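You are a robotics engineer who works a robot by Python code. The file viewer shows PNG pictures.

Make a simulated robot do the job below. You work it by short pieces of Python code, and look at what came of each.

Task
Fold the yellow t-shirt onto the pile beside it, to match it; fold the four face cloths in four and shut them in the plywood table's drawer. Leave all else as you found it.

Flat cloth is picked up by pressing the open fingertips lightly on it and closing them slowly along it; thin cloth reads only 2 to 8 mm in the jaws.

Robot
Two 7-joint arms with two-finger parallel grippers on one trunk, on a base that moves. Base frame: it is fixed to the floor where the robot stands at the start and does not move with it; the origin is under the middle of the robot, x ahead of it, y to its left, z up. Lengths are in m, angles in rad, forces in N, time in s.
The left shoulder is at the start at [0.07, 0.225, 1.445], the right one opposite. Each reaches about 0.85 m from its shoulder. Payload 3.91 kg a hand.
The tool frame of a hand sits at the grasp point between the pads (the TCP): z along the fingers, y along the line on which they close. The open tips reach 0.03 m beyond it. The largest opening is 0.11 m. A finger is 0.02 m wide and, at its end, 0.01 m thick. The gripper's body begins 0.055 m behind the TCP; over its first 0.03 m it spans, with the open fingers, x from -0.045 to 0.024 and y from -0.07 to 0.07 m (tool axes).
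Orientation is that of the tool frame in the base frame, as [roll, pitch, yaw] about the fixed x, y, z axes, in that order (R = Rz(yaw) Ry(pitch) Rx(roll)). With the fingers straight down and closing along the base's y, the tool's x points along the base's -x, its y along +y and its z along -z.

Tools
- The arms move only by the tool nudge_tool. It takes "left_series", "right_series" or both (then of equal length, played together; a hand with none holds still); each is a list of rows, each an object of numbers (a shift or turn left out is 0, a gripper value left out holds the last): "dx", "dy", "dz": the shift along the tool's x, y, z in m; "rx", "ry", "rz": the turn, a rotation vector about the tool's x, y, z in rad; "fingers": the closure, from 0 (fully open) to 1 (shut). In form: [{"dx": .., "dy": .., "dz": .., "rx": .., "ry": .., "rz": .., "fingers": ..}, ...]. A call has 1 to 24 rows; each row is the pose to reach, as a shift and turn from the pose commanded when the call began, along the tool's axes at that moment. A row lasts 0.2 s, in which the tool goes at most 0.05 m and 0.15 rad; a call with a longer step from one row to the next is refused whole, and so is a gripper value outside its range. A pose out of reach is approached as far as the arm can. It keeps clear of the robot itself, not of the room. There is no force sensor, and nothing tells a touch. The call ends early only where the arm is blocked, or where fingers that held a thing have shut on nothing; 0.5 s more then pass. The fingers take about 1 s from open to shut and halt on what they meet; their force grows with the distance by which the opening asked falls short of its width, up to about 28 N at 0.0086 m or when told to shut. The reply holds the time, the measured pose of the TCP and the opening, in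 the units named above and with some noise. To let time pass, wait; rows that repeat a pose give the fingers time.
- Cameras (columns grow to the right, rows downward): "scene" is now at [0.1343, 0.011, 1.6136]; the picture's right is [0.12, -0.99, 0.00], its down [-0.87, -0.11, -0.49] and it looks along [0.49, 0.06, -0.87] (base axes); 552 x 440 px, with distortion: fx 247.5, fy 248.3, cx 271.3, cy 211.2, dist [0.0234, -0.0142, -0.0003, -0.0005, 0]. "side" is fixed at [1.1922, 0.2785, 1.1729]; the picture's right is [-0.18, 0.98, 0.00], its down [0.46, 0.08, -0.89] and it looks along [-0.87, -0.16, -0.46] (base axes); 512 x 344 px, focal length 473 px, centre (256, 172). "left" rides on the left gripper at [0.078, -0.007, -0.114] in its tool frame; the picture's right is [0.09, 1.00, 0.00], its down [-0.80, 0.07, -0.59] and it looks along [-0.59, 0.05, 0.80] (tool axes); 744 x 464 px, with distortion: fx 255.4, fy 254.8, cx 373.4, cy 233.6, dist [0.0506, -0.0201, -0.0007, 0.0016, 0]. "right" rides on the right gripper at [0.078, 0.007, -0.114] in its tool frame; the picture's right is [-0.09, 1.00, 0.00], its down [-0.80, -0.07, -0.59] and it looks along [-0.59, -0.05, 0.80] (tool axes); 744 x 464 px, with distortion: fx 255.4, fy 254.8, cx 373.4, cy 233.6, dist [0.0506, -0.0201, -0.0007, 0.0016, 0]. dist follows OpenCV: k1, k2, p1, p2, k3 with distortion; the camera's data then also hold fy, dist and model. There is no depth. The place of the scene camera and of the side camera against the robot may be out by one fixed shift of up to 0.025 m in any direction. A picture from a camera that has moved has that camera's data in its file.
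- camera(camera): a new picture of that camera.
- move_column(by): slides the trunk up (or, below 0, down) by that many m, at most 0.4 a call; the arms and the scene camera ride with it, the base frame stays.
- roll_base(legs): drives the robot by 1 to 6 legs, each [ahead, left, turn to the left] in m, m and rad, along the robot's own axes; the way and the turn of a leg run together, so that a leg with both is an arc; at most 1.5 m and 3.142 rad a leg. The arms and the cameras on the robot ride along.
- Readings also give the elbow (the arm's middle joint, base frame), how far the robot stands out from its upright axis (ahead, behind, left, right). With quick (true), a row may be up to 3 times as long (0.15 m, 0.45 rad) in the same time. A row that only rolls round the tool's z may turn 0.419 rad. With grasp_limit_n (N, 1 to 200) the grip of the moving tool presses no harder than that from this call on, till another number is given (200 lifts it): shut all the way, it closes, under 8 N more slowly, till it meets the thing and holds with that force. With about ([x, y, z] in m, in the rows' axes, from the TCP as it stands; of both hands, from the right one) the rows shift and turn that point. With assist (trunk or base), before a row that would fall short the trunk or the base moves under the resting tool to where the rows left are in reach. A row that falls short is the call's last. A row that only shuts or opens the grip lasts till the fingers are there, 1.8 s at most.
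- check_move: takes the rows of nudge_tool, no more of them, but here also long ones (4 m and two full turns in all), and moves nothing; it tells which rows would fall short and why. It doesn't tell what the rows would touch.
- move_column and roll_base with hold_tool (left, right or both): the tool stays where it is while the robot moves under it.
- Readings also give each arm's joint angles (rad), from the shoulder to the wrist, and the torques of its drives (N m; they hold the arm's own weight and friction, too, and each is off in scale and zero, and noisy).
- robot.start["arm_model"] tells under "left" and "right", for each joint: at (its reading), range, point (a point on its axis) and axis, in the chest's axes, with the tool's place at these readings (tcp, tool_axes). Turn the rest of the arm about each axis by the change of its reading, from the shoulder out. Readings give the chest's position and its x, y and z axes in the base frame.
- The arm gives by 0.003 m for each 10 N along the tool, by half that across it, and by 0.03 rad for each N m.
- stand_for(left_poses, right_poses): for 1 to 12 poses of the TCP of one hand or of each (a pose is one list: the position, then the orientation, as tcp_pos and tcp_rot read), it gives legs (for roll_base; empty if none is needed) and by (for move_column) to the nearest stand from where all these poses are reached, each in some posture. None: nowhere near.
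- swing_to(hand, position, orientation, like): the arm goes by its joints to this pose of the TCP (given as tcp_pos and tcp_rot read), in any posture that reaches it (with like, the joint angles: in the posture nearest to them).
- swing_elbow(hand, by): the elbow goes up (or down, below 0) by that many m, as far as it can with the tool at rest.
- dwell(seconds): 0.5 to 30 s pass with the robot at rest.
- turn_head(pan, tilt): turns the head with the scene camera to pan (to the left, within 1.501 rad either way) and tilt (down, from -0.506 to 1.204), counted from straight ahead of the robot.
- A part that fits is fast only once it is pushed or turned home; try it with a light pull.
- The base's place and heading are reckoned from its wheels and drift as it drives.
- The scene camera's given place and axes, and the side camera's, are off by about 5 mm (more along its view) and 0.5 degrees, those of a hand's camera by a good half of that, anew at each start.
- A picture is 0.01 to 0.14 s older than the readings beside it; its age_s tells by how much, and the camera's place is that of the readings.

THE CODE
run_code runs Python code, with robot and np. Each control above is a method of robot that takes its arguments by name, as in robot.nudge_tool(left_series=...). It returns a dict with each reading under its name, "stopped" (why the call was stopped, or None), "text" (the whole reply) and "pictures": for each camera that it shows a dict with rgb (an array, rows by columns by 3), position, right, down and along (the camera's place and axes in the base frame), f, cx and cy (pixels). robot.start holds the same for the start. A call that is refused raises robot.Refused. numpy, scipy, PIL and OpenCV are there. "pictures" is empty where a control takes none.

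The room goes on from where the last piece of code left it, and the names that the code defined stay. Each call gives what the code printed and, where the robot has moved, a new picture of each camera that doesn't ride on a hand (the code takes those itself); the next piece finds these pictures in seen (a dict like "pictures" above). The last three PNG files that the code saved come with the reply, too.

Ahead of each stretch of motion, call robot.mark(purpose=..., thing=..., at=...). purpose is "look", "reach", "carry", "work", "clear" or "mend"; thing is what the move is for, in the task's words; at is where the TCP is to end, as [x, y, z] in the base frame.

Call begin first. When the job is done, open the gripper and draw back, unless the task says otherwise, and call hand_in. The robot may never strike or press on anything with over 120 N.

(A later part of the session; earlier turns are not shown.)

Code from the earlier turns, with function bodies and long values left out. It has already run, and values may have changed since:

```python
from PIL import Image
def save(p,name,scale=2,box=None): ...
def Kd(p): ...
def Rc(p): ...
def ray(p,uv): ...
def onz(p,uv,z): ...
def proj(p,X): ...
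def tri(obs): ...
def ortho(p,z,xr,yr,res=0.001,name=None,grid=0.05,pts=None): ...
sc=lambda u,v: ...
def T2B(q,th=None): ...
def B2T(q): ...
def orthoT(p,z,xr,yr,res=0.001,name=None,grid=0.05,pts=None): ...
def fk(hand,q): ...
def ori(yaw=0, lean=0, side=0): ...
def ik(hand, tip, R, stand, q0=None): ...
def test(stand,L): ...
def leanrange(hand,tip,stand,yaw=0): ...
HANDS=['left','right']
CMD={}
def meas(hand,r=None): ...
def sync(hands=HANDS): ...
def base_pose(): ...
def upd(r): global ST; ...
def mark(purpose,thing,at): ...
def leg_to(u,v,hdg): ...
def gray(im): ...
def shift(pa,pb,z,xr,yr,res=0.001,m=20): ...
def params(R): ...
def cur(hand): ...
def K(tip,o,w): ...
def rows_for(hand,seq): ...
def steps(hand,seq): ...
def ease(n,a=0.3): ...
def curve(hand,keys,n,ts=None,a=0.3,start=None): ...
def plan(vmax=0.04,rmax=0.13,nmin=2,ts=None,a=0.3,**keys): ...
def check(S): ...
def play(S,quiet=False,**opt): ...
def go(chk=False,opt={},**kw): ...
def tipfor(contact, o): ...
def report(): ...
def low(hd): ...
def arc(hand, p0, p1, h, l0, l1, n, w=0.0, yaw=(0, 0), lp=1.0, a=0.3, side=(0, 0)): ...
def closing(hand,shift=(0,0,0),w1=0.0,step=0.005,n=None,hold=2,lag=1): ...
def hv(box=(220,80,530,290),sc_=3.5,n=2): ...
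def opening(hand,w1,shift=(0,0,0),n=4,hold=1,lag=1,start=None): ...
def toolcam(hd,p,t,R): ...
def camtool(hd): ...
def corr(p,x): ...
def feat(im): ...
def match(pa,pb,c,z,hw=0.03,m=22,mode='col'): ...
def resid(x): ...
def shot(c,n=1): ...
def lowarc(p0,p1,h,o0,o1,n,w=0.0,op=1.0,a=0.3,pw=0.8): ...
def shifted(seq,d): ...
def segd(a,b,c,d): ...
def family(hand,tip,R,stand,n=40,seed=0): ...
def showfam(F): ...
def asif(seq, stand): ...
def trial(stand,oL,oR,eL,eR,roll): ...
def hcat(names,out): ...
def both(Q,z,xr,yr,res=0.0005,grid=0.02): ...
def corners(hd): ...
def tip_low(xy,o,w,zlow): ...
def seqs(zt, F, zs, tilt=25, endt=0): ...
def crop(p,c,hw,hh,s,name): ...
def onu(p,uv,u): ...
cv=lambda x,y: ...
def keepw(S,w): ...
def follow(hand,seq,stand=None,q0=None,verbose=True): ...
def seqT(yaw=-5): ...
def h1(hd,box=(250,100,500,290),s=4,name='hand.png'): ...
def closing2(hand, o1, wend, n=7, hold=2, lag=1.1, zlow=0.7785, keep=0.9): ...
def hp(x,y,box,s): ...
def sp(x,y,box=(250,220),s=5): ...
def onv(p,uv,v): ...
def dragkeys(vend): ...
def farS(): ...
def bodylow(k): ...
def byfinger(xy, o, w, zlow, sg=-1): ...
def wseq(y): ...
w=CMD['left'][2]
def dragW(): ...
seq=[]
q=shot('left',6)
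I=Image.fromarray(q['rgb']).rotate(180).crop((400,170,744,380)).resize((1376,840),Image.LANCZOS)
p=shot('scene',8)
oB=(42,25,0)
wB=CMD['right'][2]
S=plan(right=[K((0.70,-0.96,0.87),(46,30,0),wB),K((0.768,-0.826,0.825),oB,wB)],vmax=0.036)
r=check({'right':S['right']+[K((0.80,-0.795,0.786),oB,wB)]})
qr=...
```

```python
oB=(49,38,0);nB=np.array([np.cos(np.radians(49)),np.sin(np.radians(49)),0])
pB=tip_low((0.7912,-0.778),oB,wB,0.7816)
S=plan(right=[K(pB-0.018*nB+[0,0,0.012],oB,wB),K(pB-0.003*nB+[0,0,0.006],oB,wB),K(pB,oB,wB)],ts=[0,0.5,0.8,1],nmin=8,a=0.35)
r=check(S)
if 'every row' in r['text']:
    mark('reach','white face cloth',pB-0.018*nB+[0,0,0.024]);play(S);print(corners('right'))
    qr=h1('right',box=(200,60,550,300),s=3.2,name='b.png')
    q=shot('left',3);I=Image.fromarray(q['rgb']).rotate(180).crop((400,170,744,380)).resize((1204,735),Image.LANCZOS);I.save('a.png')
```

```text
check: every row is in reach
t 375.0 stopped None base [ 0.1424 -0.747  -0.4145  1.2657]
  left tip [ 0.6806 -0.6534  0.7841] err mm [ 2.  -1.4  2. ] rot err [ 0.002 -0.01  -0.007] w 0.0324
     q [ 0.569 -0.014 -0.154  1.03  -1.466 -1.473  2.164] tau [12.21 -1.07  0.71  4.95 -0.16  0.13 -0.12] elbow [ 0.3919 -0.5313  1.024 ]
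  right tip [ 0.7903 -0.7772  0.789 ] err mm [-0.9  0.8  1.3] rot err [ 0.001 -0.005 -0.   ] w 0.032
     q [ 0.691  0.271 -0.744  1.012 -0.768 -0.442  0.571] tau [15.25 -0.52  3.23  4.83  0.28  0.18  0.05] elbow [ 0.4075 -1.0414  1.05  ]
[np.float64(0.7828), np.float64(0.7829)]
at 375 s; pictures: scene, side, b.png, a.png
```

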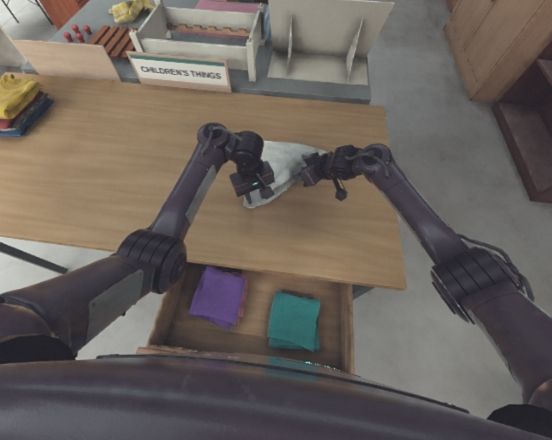

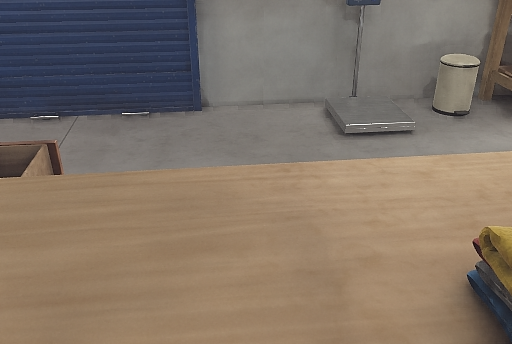

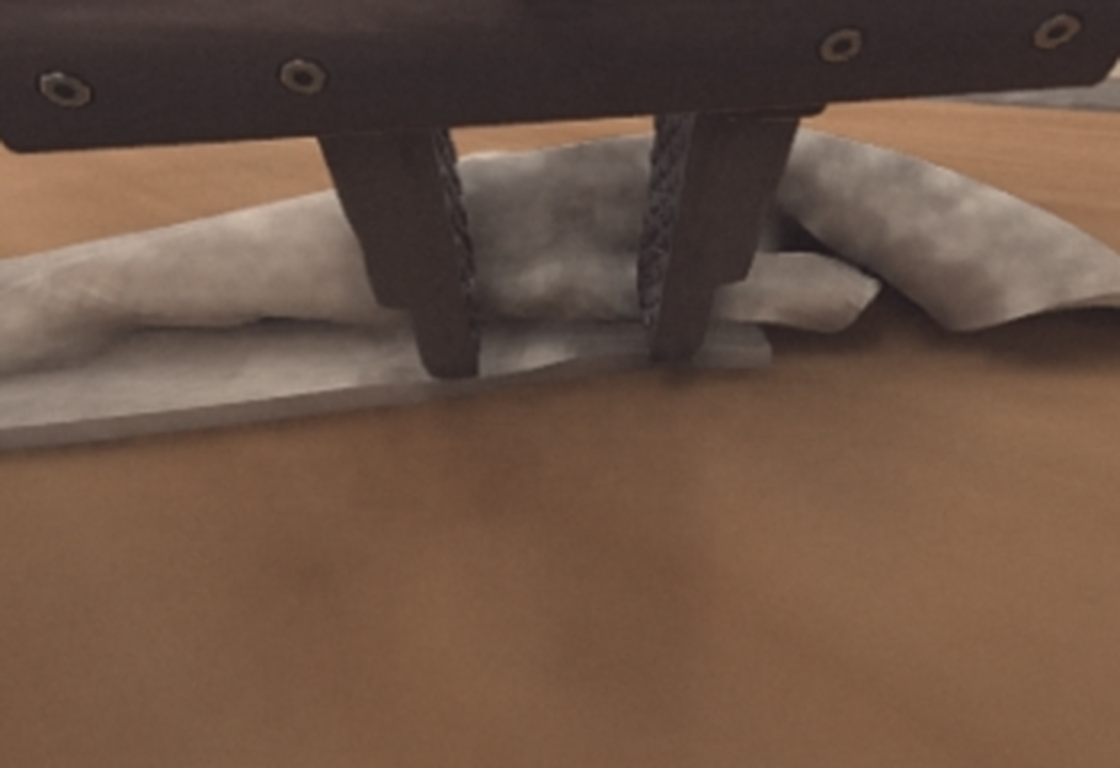

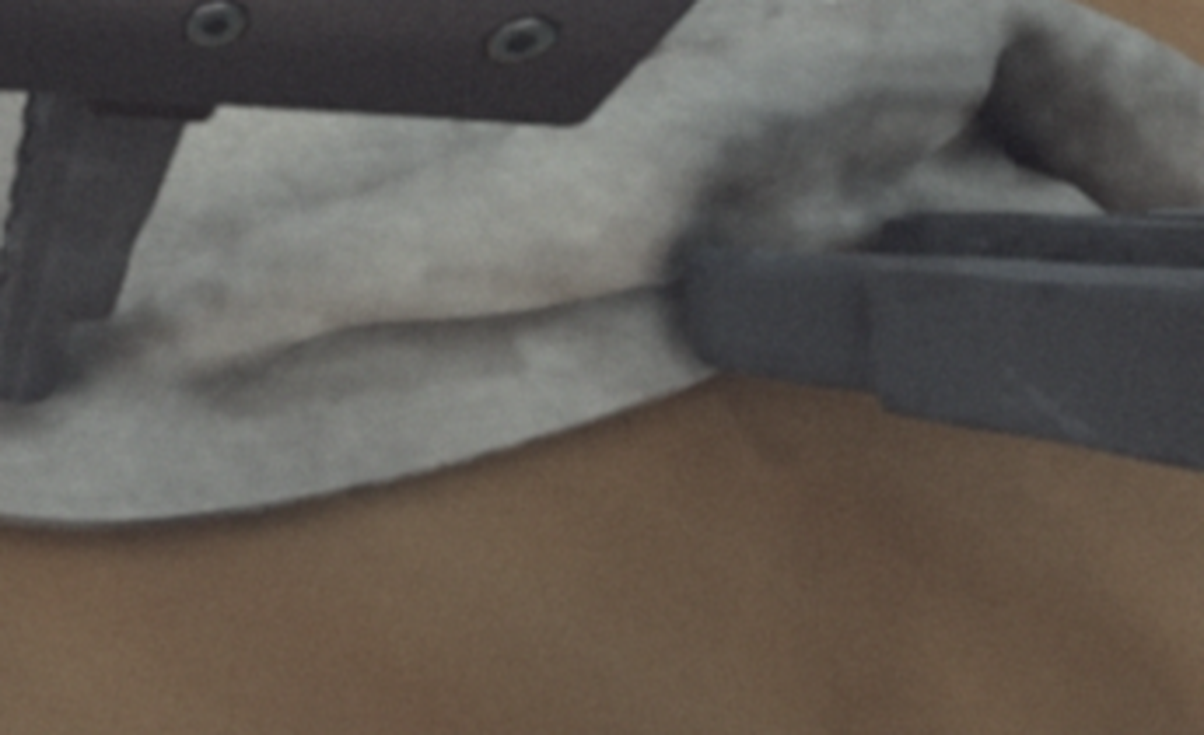

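```python
def sm(x): x=np.clip(x,0,1);return x*x*(3-2*x)
A0=np.array([0.668,-0.635]);A1=np.array([0.520,-0.652])
c0=pB[:2]-0.01*np.cos(np.radians(38))*nB[:2];r0=c0-A0;a0=np.arctan2(r0[1],r0[0]);l0=np.linalg.norm(r0);print(c0,np.degrees(a0),l0)
def dual(n=20):
    L=[];R_=[]
    for s in np.arange(1,n+1)/n:
        f=sm(s/0.75)*0.7+0.3*np.clip(s/0.75,0,1);g=sm((s-0.25)/0.75)
        A=A0+(A1-A0)*g;a=a0+(np.radians(-93.5)-a0)*f;l=l0+(0.213-l0)*f
        c=A+l*np.array([np.cos(a),np.sin(a)]);yaw=49*(1-f);lean=38-20*sm((s-0.2)/0.6)
        fw=np.array([np.cos(np.radians(yaw)),np.sin(np.radians(yaw))]);o=(yaw,lean,0)
        R_.append(K(tip_low(c+0.01*np.cos(np.radians(lean))*fw,o,wB,0.7814),o,wB))
        L.append(byfinger(A,(32,6*g,-2-12*g),w,0.7813,1))
    return {'left':L,'right':R_}
S=dual(18);print([steps(hd,S[hd]) for hd in HANDS]);r=check(S)
```

```text
[ 0.786  -0.7839] -51.6056483499963 0.1900431282755803
[(np.float64(0.01719958718551222), np.float64(0.025934439946848895)), (np.float64(0.027184246616891568), np.float64(0.09561190358440502))]
check: every row is in reach
at 375 s; pictures: scene, side
```

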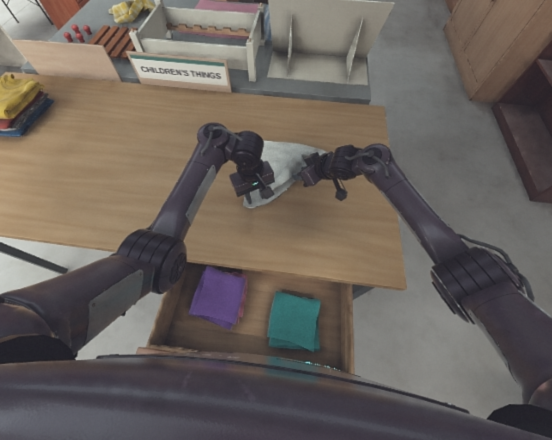

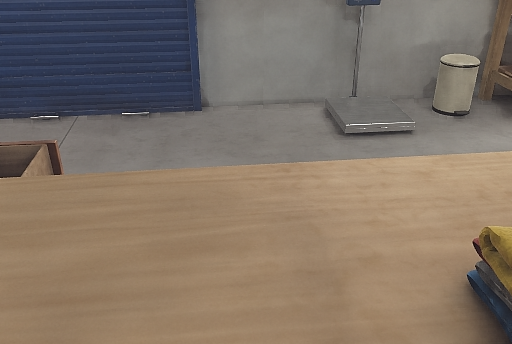

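```python
SD=S
mark('work','white face cloth',SD['right'][-1][:3]+[-0.009,0,0.028])
play({hd:SD[hd][:9] for hd in HANDS});print([corners(hd) for hd in HANDS])
qr=h1('right',box=(120,40,640,330),s=2.2,name='b.png')
p=shot('scene',3);orthoT(p,0.785,(0.46,0.96),(-1.0,-0.5),0.0006,'o_scene.png',0.05)
```

```text
t 377.8 stopped None base [ 0.1423 -0.747  -0.4145  1.2646]
  left tip [ 0.6412 -0.6568  0.785 ] err mm [ 1.  -0.4  1.3] rot err [ 0.    -0.003 -0.002] w 0.0325
     q [ 0.339 -0.127  0.023  1.316 -1.452 -1.637  2.026] tau [10.05 -1.45 -0.28  4.24  0.01  0.13 -0.13] elbow [ 0.331  -0.5613  0.991 ]
  right tip [ 0.6668 -0.8398  0.7872] err mm [-1.1  1.9  1.1] rot err [-0.    -0.001 -0.001] w 0.0224
     q [ 0.257  0.424 -0.628  1.672 -0.623 -1.073  1.082] tau [ 9.9   2.95  3.63  5.51  0.44 -0.44  0.12] elbow [ 0.2952 -1.0866  1.    ]
[[np.float64(0.7825), np.float64(0.7862)], [np.float64(0.7825), np.float64(0.7825)]]
at 378 s; pictures: scene, side, b.png, o_scene.png
```

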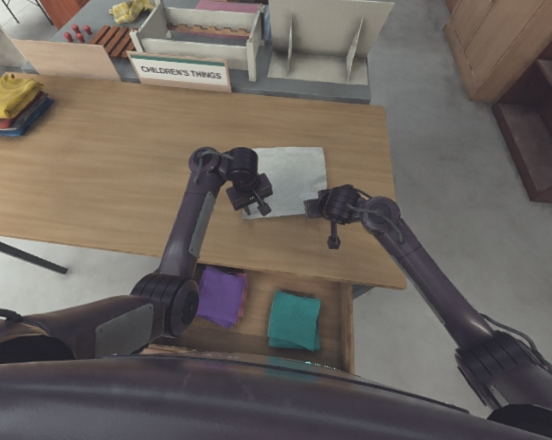

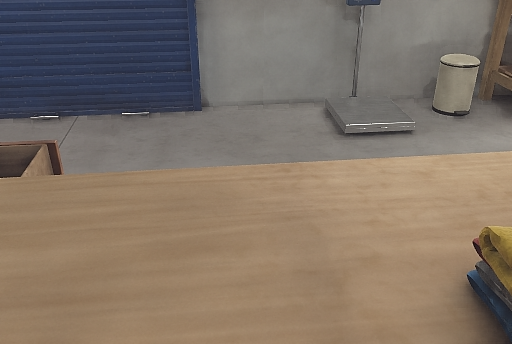

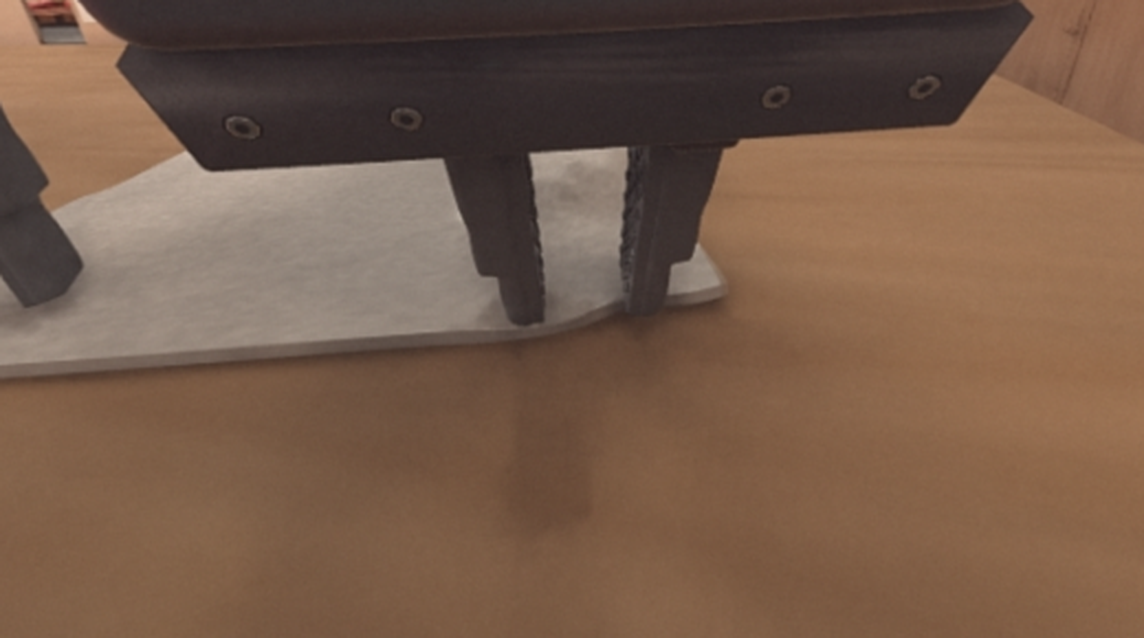

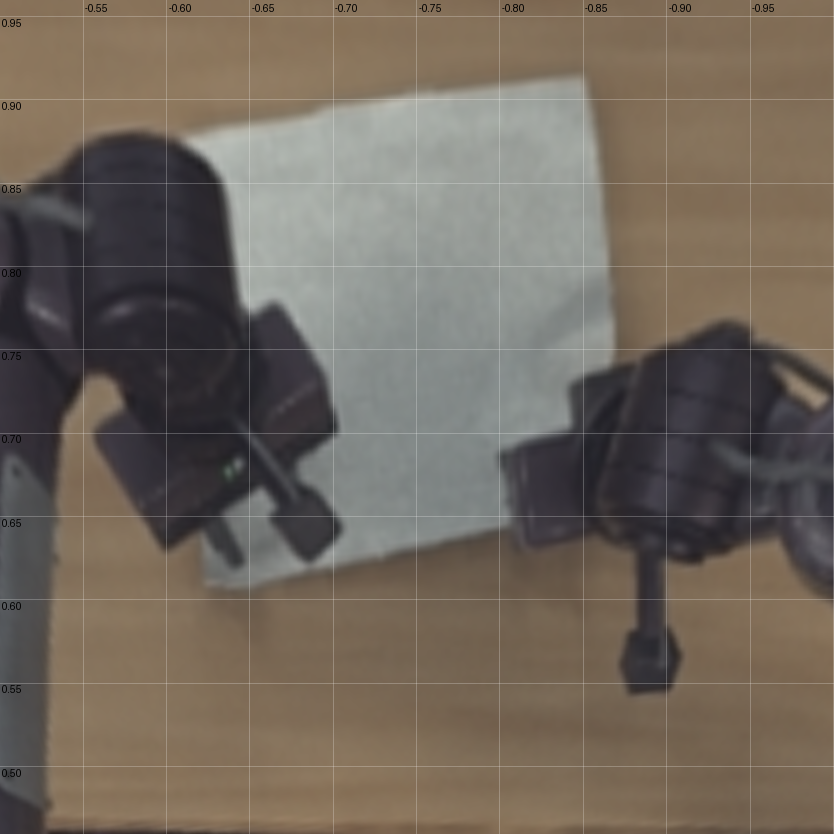

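```python
s0=0.5;f0=sm(s0/0.75)*0.7+0.3*s0/0.75;g0=sm((s0-0.25)/0.75)
As=A0+(A1-A0)*g0;as_=a0+(np.radians(-93.5)-a0)*f0;ls=l0+(0.213-l0)*f0;ys=49*(1-f0);lns=38-20*sm(0.5);print(As,np.degrees(as_),ls,ys,lns)
L=[];R_=[]
for s in ease(9,0.4):
    A=As+(A1-As)*s;f=sm(s/0.8)
    a=as_+(np.radians(-92.5)-as_)*f;l=ls+(0.204-ls)*f;yaw=ys*(1-f)+2*f;lean=lns+(18-lns)*s;g=g0+(1-g0)*s
    c=A+l*np.array([np.cos(a),np.sin(a)]);fw=np.array([np.cos(np.radians(yaw)),np.sin(np.radians(yaw))]);o=(yaw,lean,0)
    R_.append(K(tip_low(c+0.01*np.cos(np.radians(lean))*fw,o,wB,0.7814),o,wB));L.append(byfinger(A,(32-4*s,6*g,-2-12*g),w,0.7813,1))
S={'left':L,'right':R_};r=check(S)
if 'every row' in r['text']:
    play(S);print([corners(hd) for hd in HANDS])
    qr=h1('right',box=(120,40,640,330),s=2.2,name='b.png')
    p=shot('scene',3);orthoT(p,0.785,(0.44,0.86),(-1.0,-0.55),0.0005,'o_scene.png',0.02)
```

```text
[ 0.6296 -0.6394] -81.70751583185081 0.20653806573683 13.792592592592596 28.0
check: every row is in reach
t 380.2 stopped None base [ 0.1423 -0.747  -0.4145  1.2649]
  left tip [ 0.53   -0.6692  0.7896] err mm [1.3 0.2 1.4] rot err [-0.    -0.006 -0.004] w 0.0322
     q [-0.164  0.023 -0.136  1.916 -1.183 -1.424  1.812] tau [ 2.2  -2.24 -0.05  4.52 -0.28  0.08 -0.05] elbow [ 0.1839 -0.5191  0.966 ]
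  right tip [ 0.5201 -0.8549  0.7856] err mm [-0.5  0.6  1.1] rot err [ 0.005 -0.005  0.002] w 0.0319
     q [-0.138  0.422 -0.497  2.028 -0.682 -1.37   1.267] tau [ 2.7   1.66  1.83  5.59 -0.14 -0.28  0.1 ] elbow [ 0.1886 -1.0875  0.988 ]
[[np.float64(0.7826), np.float64(0.7924)], [np.float64(0.7826), np.float64(0.7824)]]
at 380 s; pictures: scene, side, b.png, o_scene.png
```

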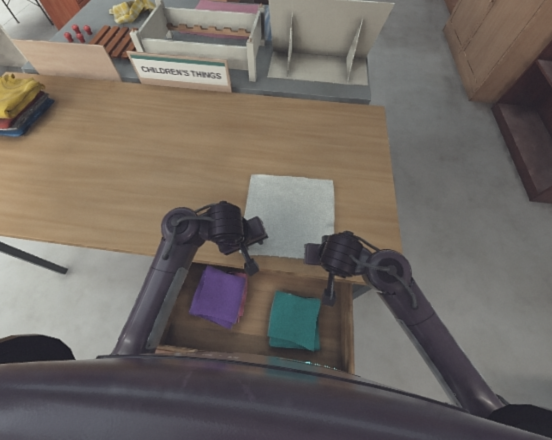

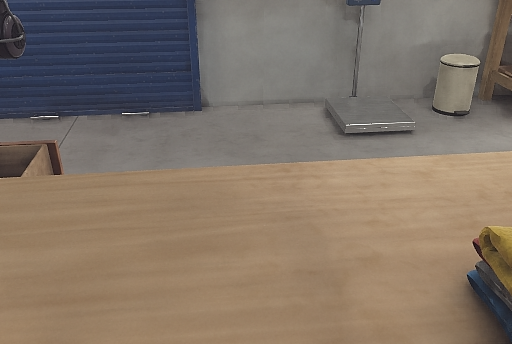

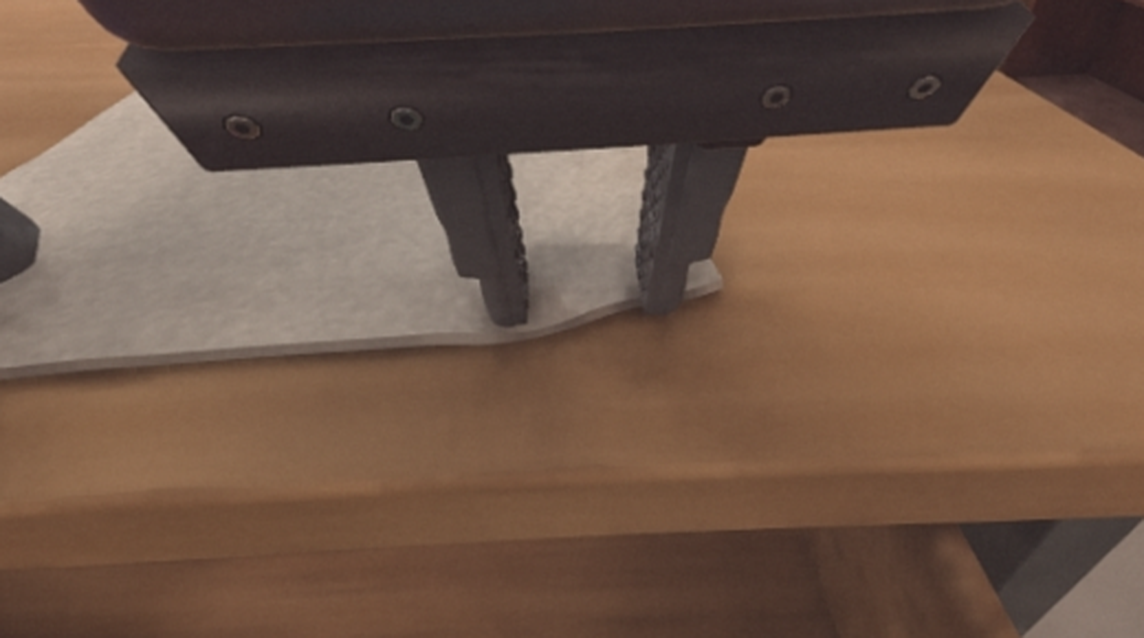

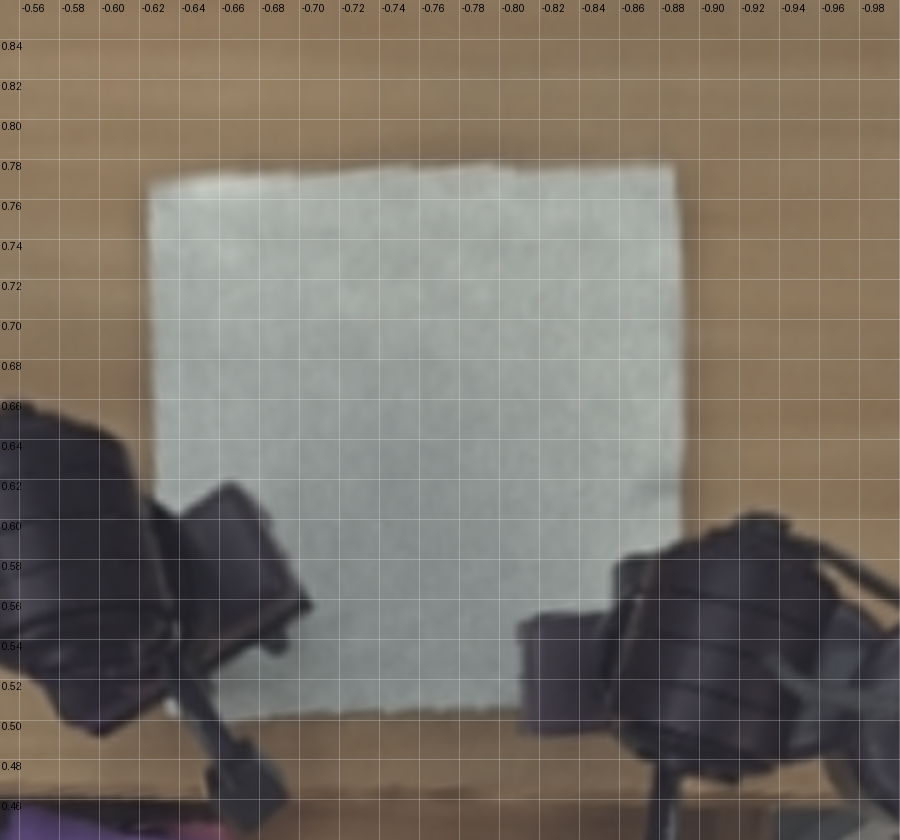

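```python
oL=(-87,0,-5);oR=(90,0,5);w=0.03
S=plan(left=[K((0.545,-0.665,0.818),(14,6,-13),w),K((0.65,-0.655,0.828),(-38,3,-8),w),K((0.753,-0.654,0.810),oL,w)],
       right=[K((0.535,-0.856,0.815),(12,17,0),w),K((0.645,-0.858,0.828),(52,10,-4),w),K((0.759,-0.859,0.810),oR,w)],ts=[0,0.17,0.57,1],rmax=0.145)
print(len(S['left']))
r=check({'left':S['left']+[K((0.759,-0.654,0.780),oL,w)],'right':S['right']+[K((0.766,-0.859,0.780),oR,w)]})
if 'every row' in r['text']:
    mark('reach','white face cloth',(0.758,-0.654,0.81));play(S)
    Q={c:shot(c,2) for c in HANDS};both(Q,0.784,(0.46,0.84),(-0.95,-0.57),res=0.0005)
```

```text
22
check: left hand would fall short: row 23 (row 23: joint 3 at its end (1 is at the shoulder); short by 0.011 m and 0.0 rad; another posture of the arm reaches the last pose; with assist the robot looks for a place from which the rows are in reach)
at 380 s; pictures: scene, side
```

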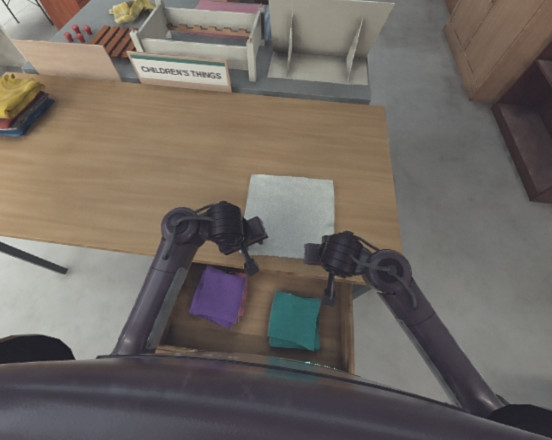

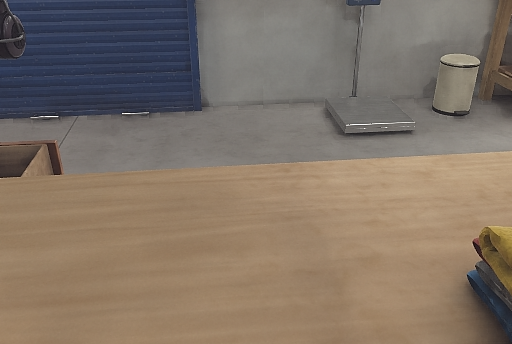

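```python
Rk=[K((0.535,-0.856,0.815),(12,17,0),w),K((0.645,-0.858,0.828),(52,10,-4),w),K((0.759,-0.859,0.810),oR,w)]
opts={'a':[K((0.545,-0.66,0.815),(10,10,-13),w),K((0.65,-0.635,0.822),(-42,10,2),w),K((0.753,-0.654,0.808),oL,w)],
      'b':[K((0.545,-0.665,0.815),(10,10,-15),w),K((0.63,-0.655,0.82),(-55,15,8),w),K((0.753,-0.654,0.805),oL,w)],
      'c':[K((0.545,-0.665,0.815),(14,6,-13),w),K((0.67,-0.655,0.815),(-30,3,-3),w),K((0.753,-0.654,0.805),oL,w)]}
SS={}
for nm,Lk in opts.items():
    S=plan(left=Lk,right=Rk,ts=[0,0.17,0.57,1],rmax=0.148);SS[nm]=S;print(nm,len(S['left']))
    r=check({'left':S['left']+[K((0.759,-0.654,0.780),oL,w)],'right':S['right']+[K((0.766,-0.859,0.780),oR,w)]})
q=follow('left',SS['a']['left'][::4]+[K((0.759,-0.654,0.780),oL,w)])
```

```text
a 21
check: every row is in reach
b 28
check: every row is in reach
c 19
check: every row is in reach
[  0.53   -0.668   0.793  25.713   6.725 -13.975] e 0.000 a 0.00 [-0.16 -0.01 -0.11  1.91 -1.22 -1.44  1.78] elb [ 0.18 -0.53  0.97] cf 0.140
[  0.547  -0.659   0.815   8.711  10.    -12.869] e 0.000 a 0.00 [-0.12 -0.29  0.14  1.91 -1.38 -1.61  1.31] elb [ 0.19 -0.61  0.98] cf 0.100
[  0.603  -0.642   0.821 -21.099  10.     -3.048] e 0.000 a 0.00 [ 0.13 -0.34  0.25  1.67 -1.42 -1.8   0.79] elb [ 0.27 -0.62  0.99] cf 0.062
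[  0.671  -0.636   0.821 -51.446   9.486   1.89 ] e 0.000 a 0.00 [ 0.38 -0.2   0.21  1.36 -1.42 -1.71  0.38] elb [ 0.34 -0.58  1.  ] cf 0.062
[  0.722  -0.643   0.815 -74.22    4.525  -0.6  ] e 0.000 a 0.00 [ 0.68 -0.07  0.03  0.91 -1.29 -1.57  0.02] elb [ 0.41 -0.55  1.05] cf 0.070
[  0.753  -0.654   0.808 -87.      0.     -5.   ] e 0.000 a 0.00 [ 0.93 -0.07 -0.15  0.49 -0.97 -1.45 -0.41] elb [ 0.46 -0.55  1.1 ] cf 0.086
[  0.759  -0.654   0.78  -87.      0.     -5.   ] e 0.000 a 0.00 [ 0.96 -0.08 -0.23  0.35 -0.77 -1.33 -0.58] elb [ 0.47 -0.55  1.11] cf 0.099
at 380 s; pictures: scene, side
```

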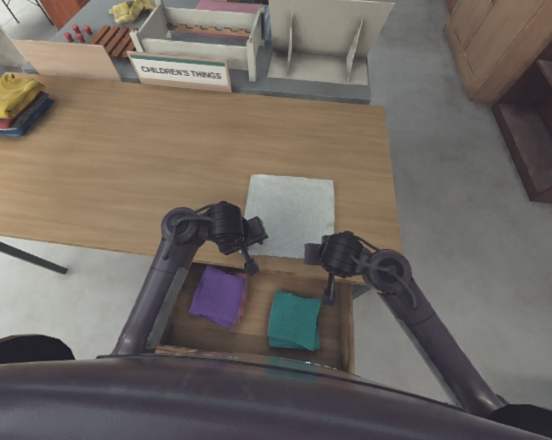

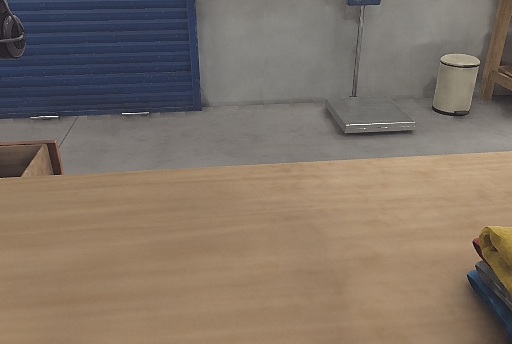

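```python
Lk=[K((0.545,-0.66,0.815),(11,11,-13),w),K((0.645,-0.642,0.822),(-43,16,4),w),K((0.753,-0.654,0.807),oL,w)]
S=plan(left=Lk,right=Rk,ts=[0,0.17,0.57,1],rmax=0.148);print(len(S['left']))
r=check({'left':S['left']+[K((0.759,-0.654,0.780),oL,w)],'right':S['right']+[K((0.766,-0.859,0.780),oR,w)]})
if 'every row' in r['text']:
    mark('reach','white face cloth',(0.758,-0.654,0.81));play(S)
    Q={c:shot(c,2) for c in HANDS};both(Q,0.784,(0.46,0.84),(-0.95,-0.57),res=0.0005)
```

```text
22
check: every row is in reach
t 387.6 stopped None base [ 0.1424 -0.747  -0.4145  1.2649]
  left tip [ 0.7545 -0.6536  0.8062] err mm [ 1.5  0.4 -0.8] rot err [ 0.002 -0.009 -0.001] w 0.0328
     q [ 0.866 -0.077 -0.115  0.593 -0.956 -1.51  -0.429] tau [19.26 -3.05  1.31  7.22 -0.23  0.05 -0.07] elbow [ 0.4533 -0.5493  1.087 ]
  right tip [ 0.7583 -0.8584  0.8088] err mm [-0.7  0.6 -1.2] rot err [-0.002  0.003  0.006] w 0.0317
     q [ 0.782 -0.108 -0.065  0.733 -0.595 -1.613 -0.864] tau [18.42 -2.81  0.46  8.12 -0.27 -0.09  0.13] elbow [ 0.434  -0.9408  1.068 ]
at 388 s; pictures: scene, side, ab.png
```

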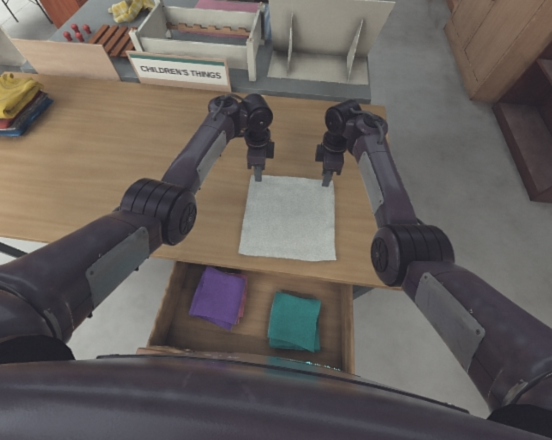

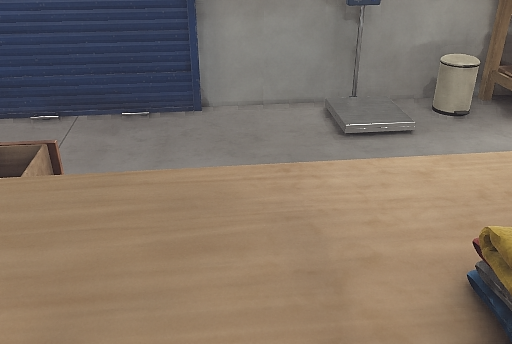

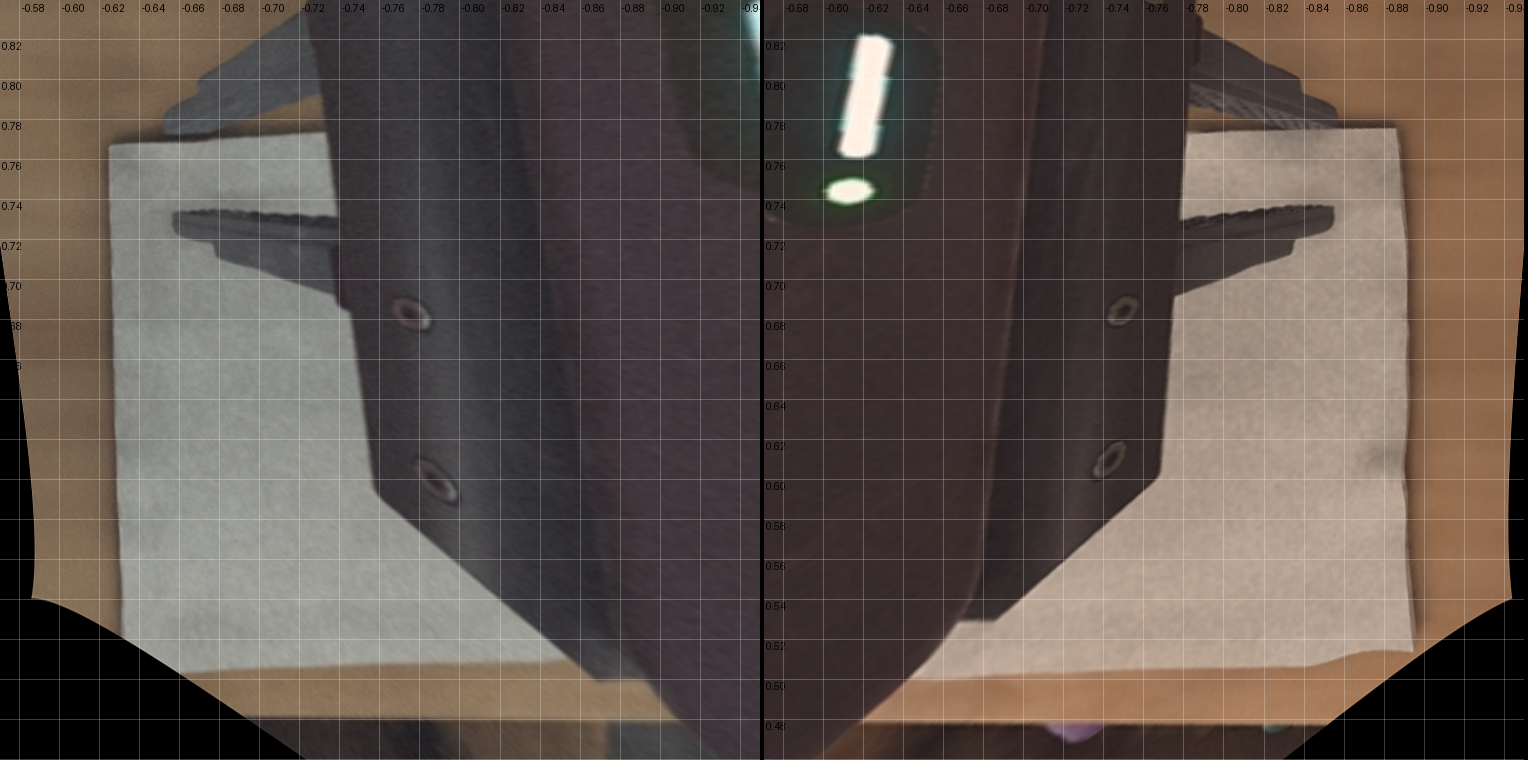

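```python
wL=CMD['left'][2];wR=CMD['right'][2]
pL=tip_low((0.7565,-0.654),oL,wL,0.7782);pR=tip_low((0.7645,-0.859),oR,wR,0.7782)
S=plan(left=[K(pL+[-0.001,0,0.011],oL,wL),K(pL,oL,wL)],right=[K(pR+[-0.001,0,0.012],oR,wR),K(pR,oR,wR)],ts=[0,0.55,1],nmin=5,a=0.4)
r=check(S)
if 'every row' in r['text']:
    mark('reach','white face cloth',pL+[0,0,0.03]);play(S)
    cs=[corners(hd) for hd in HANDS];print(cs)
    Q=hv(box=(250,100,500,290),sc_=3.5);Image.open('hands.png').save('a.png')
    if max(min(c) for c in cs)<0.7812:
        mark('work','white face cloth',pL+[-0.012,0,0.03])
        play({hd:closing(hd,shift=(-0.013,0,0),n=6,lag=1.1) for hd in HANDS})
        Q=hv(box=(250,100,500,290),sc_=3.5)
        both(Q,0.784,(0.46,0.84),(-0.95,-0.57),res=0.0005)
```

```text
check: every row is in reach
t 388.8 stopped None base [ 0.1423 -0.747  -0.4145  1.2652]
  left tip [ 0.7578 -0.6538  0.7819] err mm [1.3 0.2 1.6] rot err [ 0.002 -0.009 -0.003] w 0.0326
     q [ 0.904 -0.068 -0.206  0.471 -0.82  -1.386 -0.531] tau [17.56 -2.67  0.78  5.63 -0.09  0.27 -0.09] elbow [ 0.4597 -0.5491  1.096 ]
  right tip [ 0.7636 -0.8581  0.7825] err mm [-0.9  0.9  2.2] rot err [-0.     0.     0.006] w 0.0315
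     q [ 0.845 -0.096 -0.131  0.559 -0.522 -1.478 -0.909] tau [17.28 -1.18  0.28  6.29  0.13  0.26  0.14] elbow [ 0.4468 -0.9435  1.082 ]
[[np.float64(0.78), np.float64(0.7832)], [np.float64(0.7839), np.float64(0.7804)]]
t 391.0 stopped None base [ 0.1424 -0.747  -0.4145  1.265 ]
  left tip [ 0.7465 -0.6547  0.7828] err mm [ 3.  -0.7  2.5] rot err [ 0.    -0.007 -0.005] w 0.0039
     q [ 0.845 -0.063 -0.176  0.571 -0.909 -1.436 -0.456] tau [14.11 -1.82  0.81  4.94 -0.36 -0.26 -0.03] elbow [ 0.4498 -0.5473  1.081 ]
  right tip [ 0.753  -0.8584  0.7826] err mm [1.5 0.6 2.3] rot err [-0.002 -0.004  0.006] w 0.0044
     q [ 0.771 -0.093 -0.115  0.681 -0.571 -1.527 -0.867] tau [14.65 -1.52 -0.12  4.68 -0.08 -0.19  0.1 ] elbow [ 0.4329 -0.9447  1.065 ]
at 391 s; pictures: scene, side, a.png, hands.png, ab.png
```

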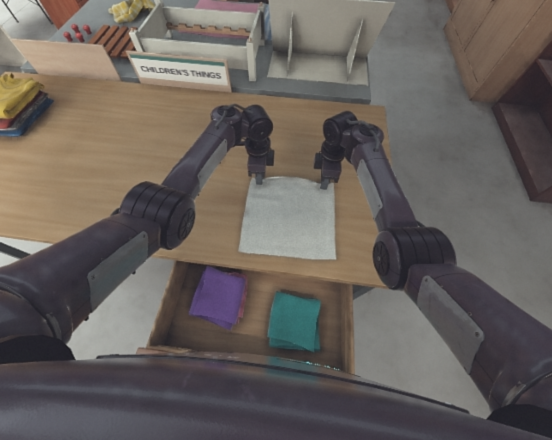

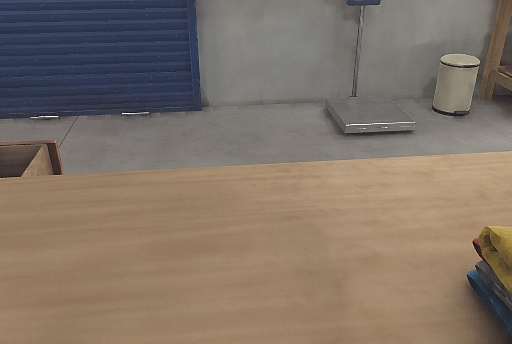

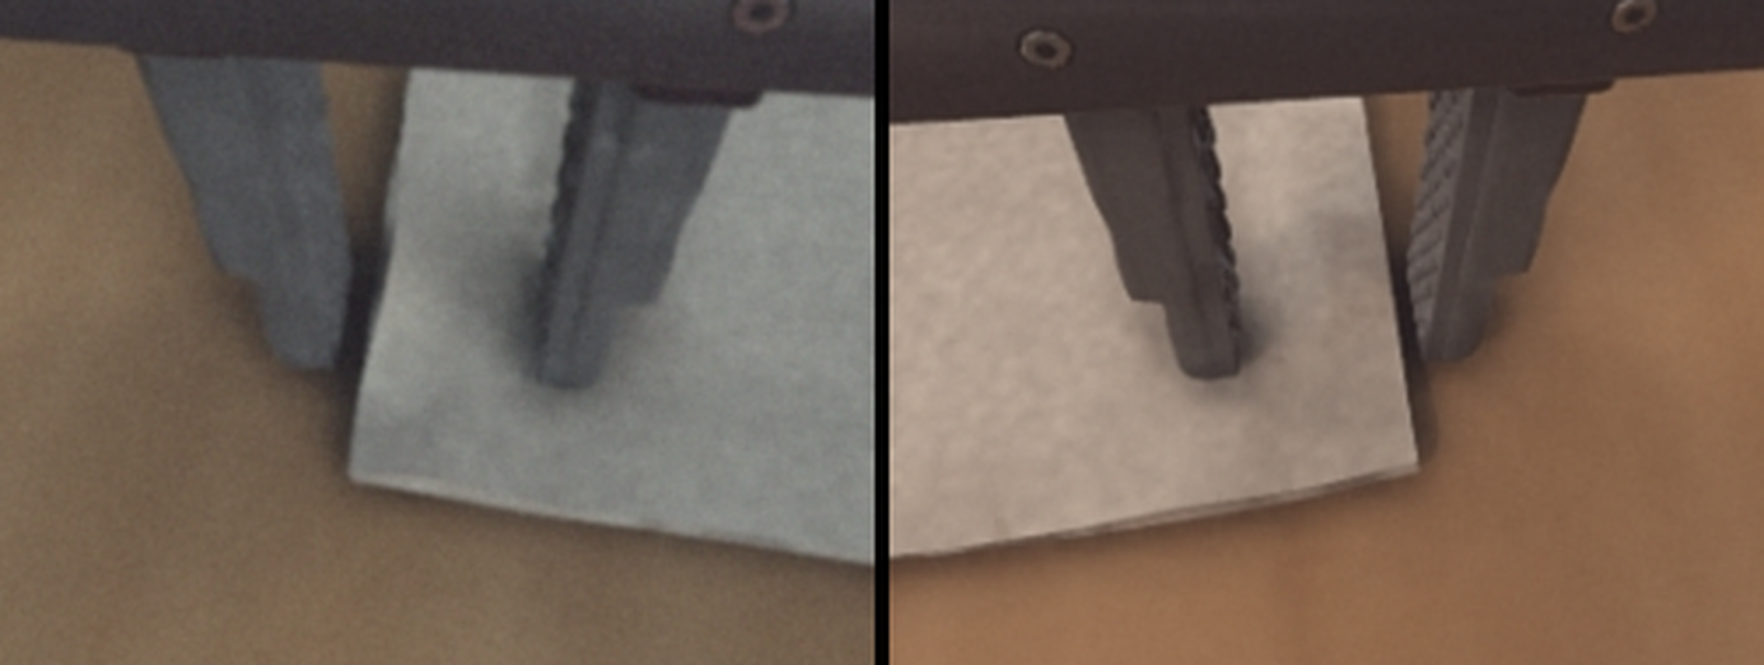

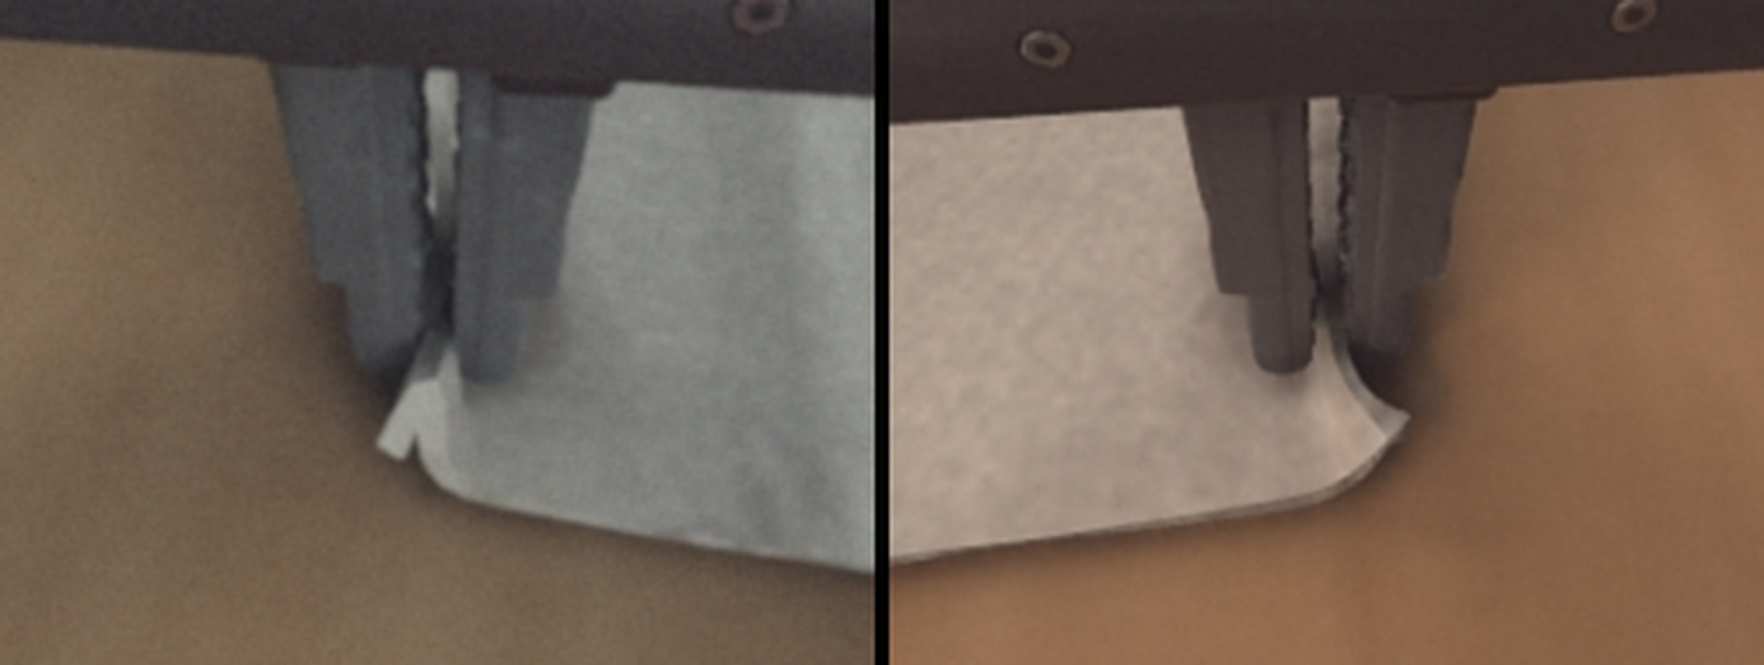

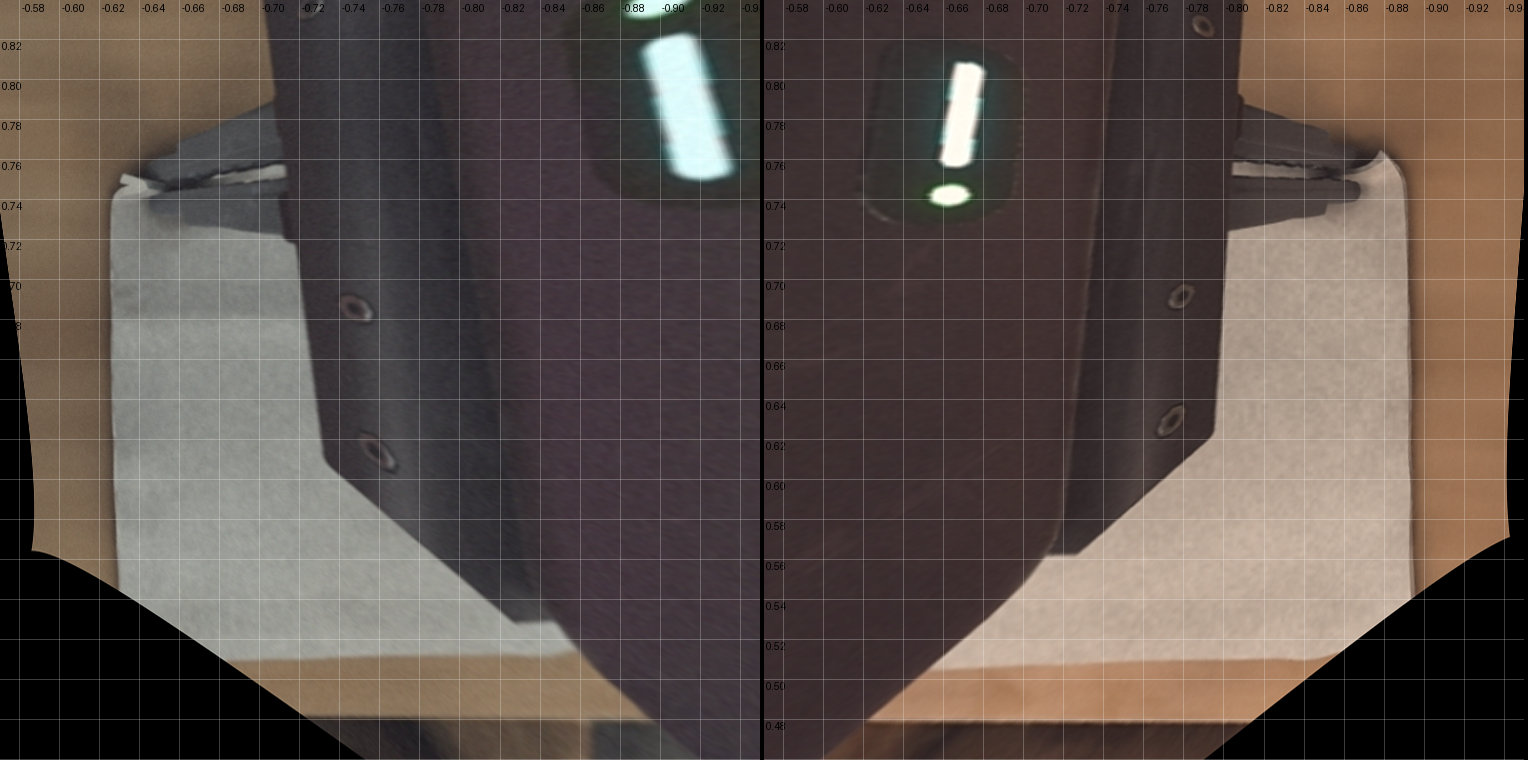

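```python
eL=np.array([0.526,-0.660,0.797]);eR=np.array([0.533,-0.866,0.797])
S={'left':lowarc(cur('left')[:3],eL,0.075,cur('left')[3:6],(-88,0,38),16),'right':lowarc(cur('right')[:3],eR,0.075,cur('right')[3:6],(92,0,-38),16)}
r=check(S)
if 'every row' in r['text']:
    mark('work','white face cloth',eL+[-0.018,0,0.024]);play(S)
    Q=hv(box=(200,80,550,310),sc_=2.5)
    both(Q,0.785,(0.46,0.70),(-0.94,-0.58),res=0.0005)
```

```text
check: every row is in reach
t 396.1 stopped None base [ 0.1423 -0.747  -0.4145  1.2649]
  left tip [ 0.5279 -0.6603  0.796 ] err mm [ 1.9 -0.3 -1. ] rot err [-0.002 -0.005 -0.005] w 0.0038
     q [ 0.944  0.735 -1.979  2.082  0.012 -1.328  0.318] tau [ 8.82  1.25  5.96  4.9   0.55 -0.17 -0.14] elbow [ 0.4002 -0.3367  1.121 ]
  right tip [ 0.5315 -0.8664  0.7966] err mm [-1.5 -0.4 -0.4] rot err [-0.005  0.003  0.002] w 0.0042
     q [ 0.611  0.888 -1.726  2.108  0.457 -1.169 -0.368] tau [6.98 3.53 4.63 6.48 0.68 0.24 0.21] elbow [ 0.3228 -1.1948  1.096 ]
at 396 s; pictures: scene, side, hands.png, ab.png
```

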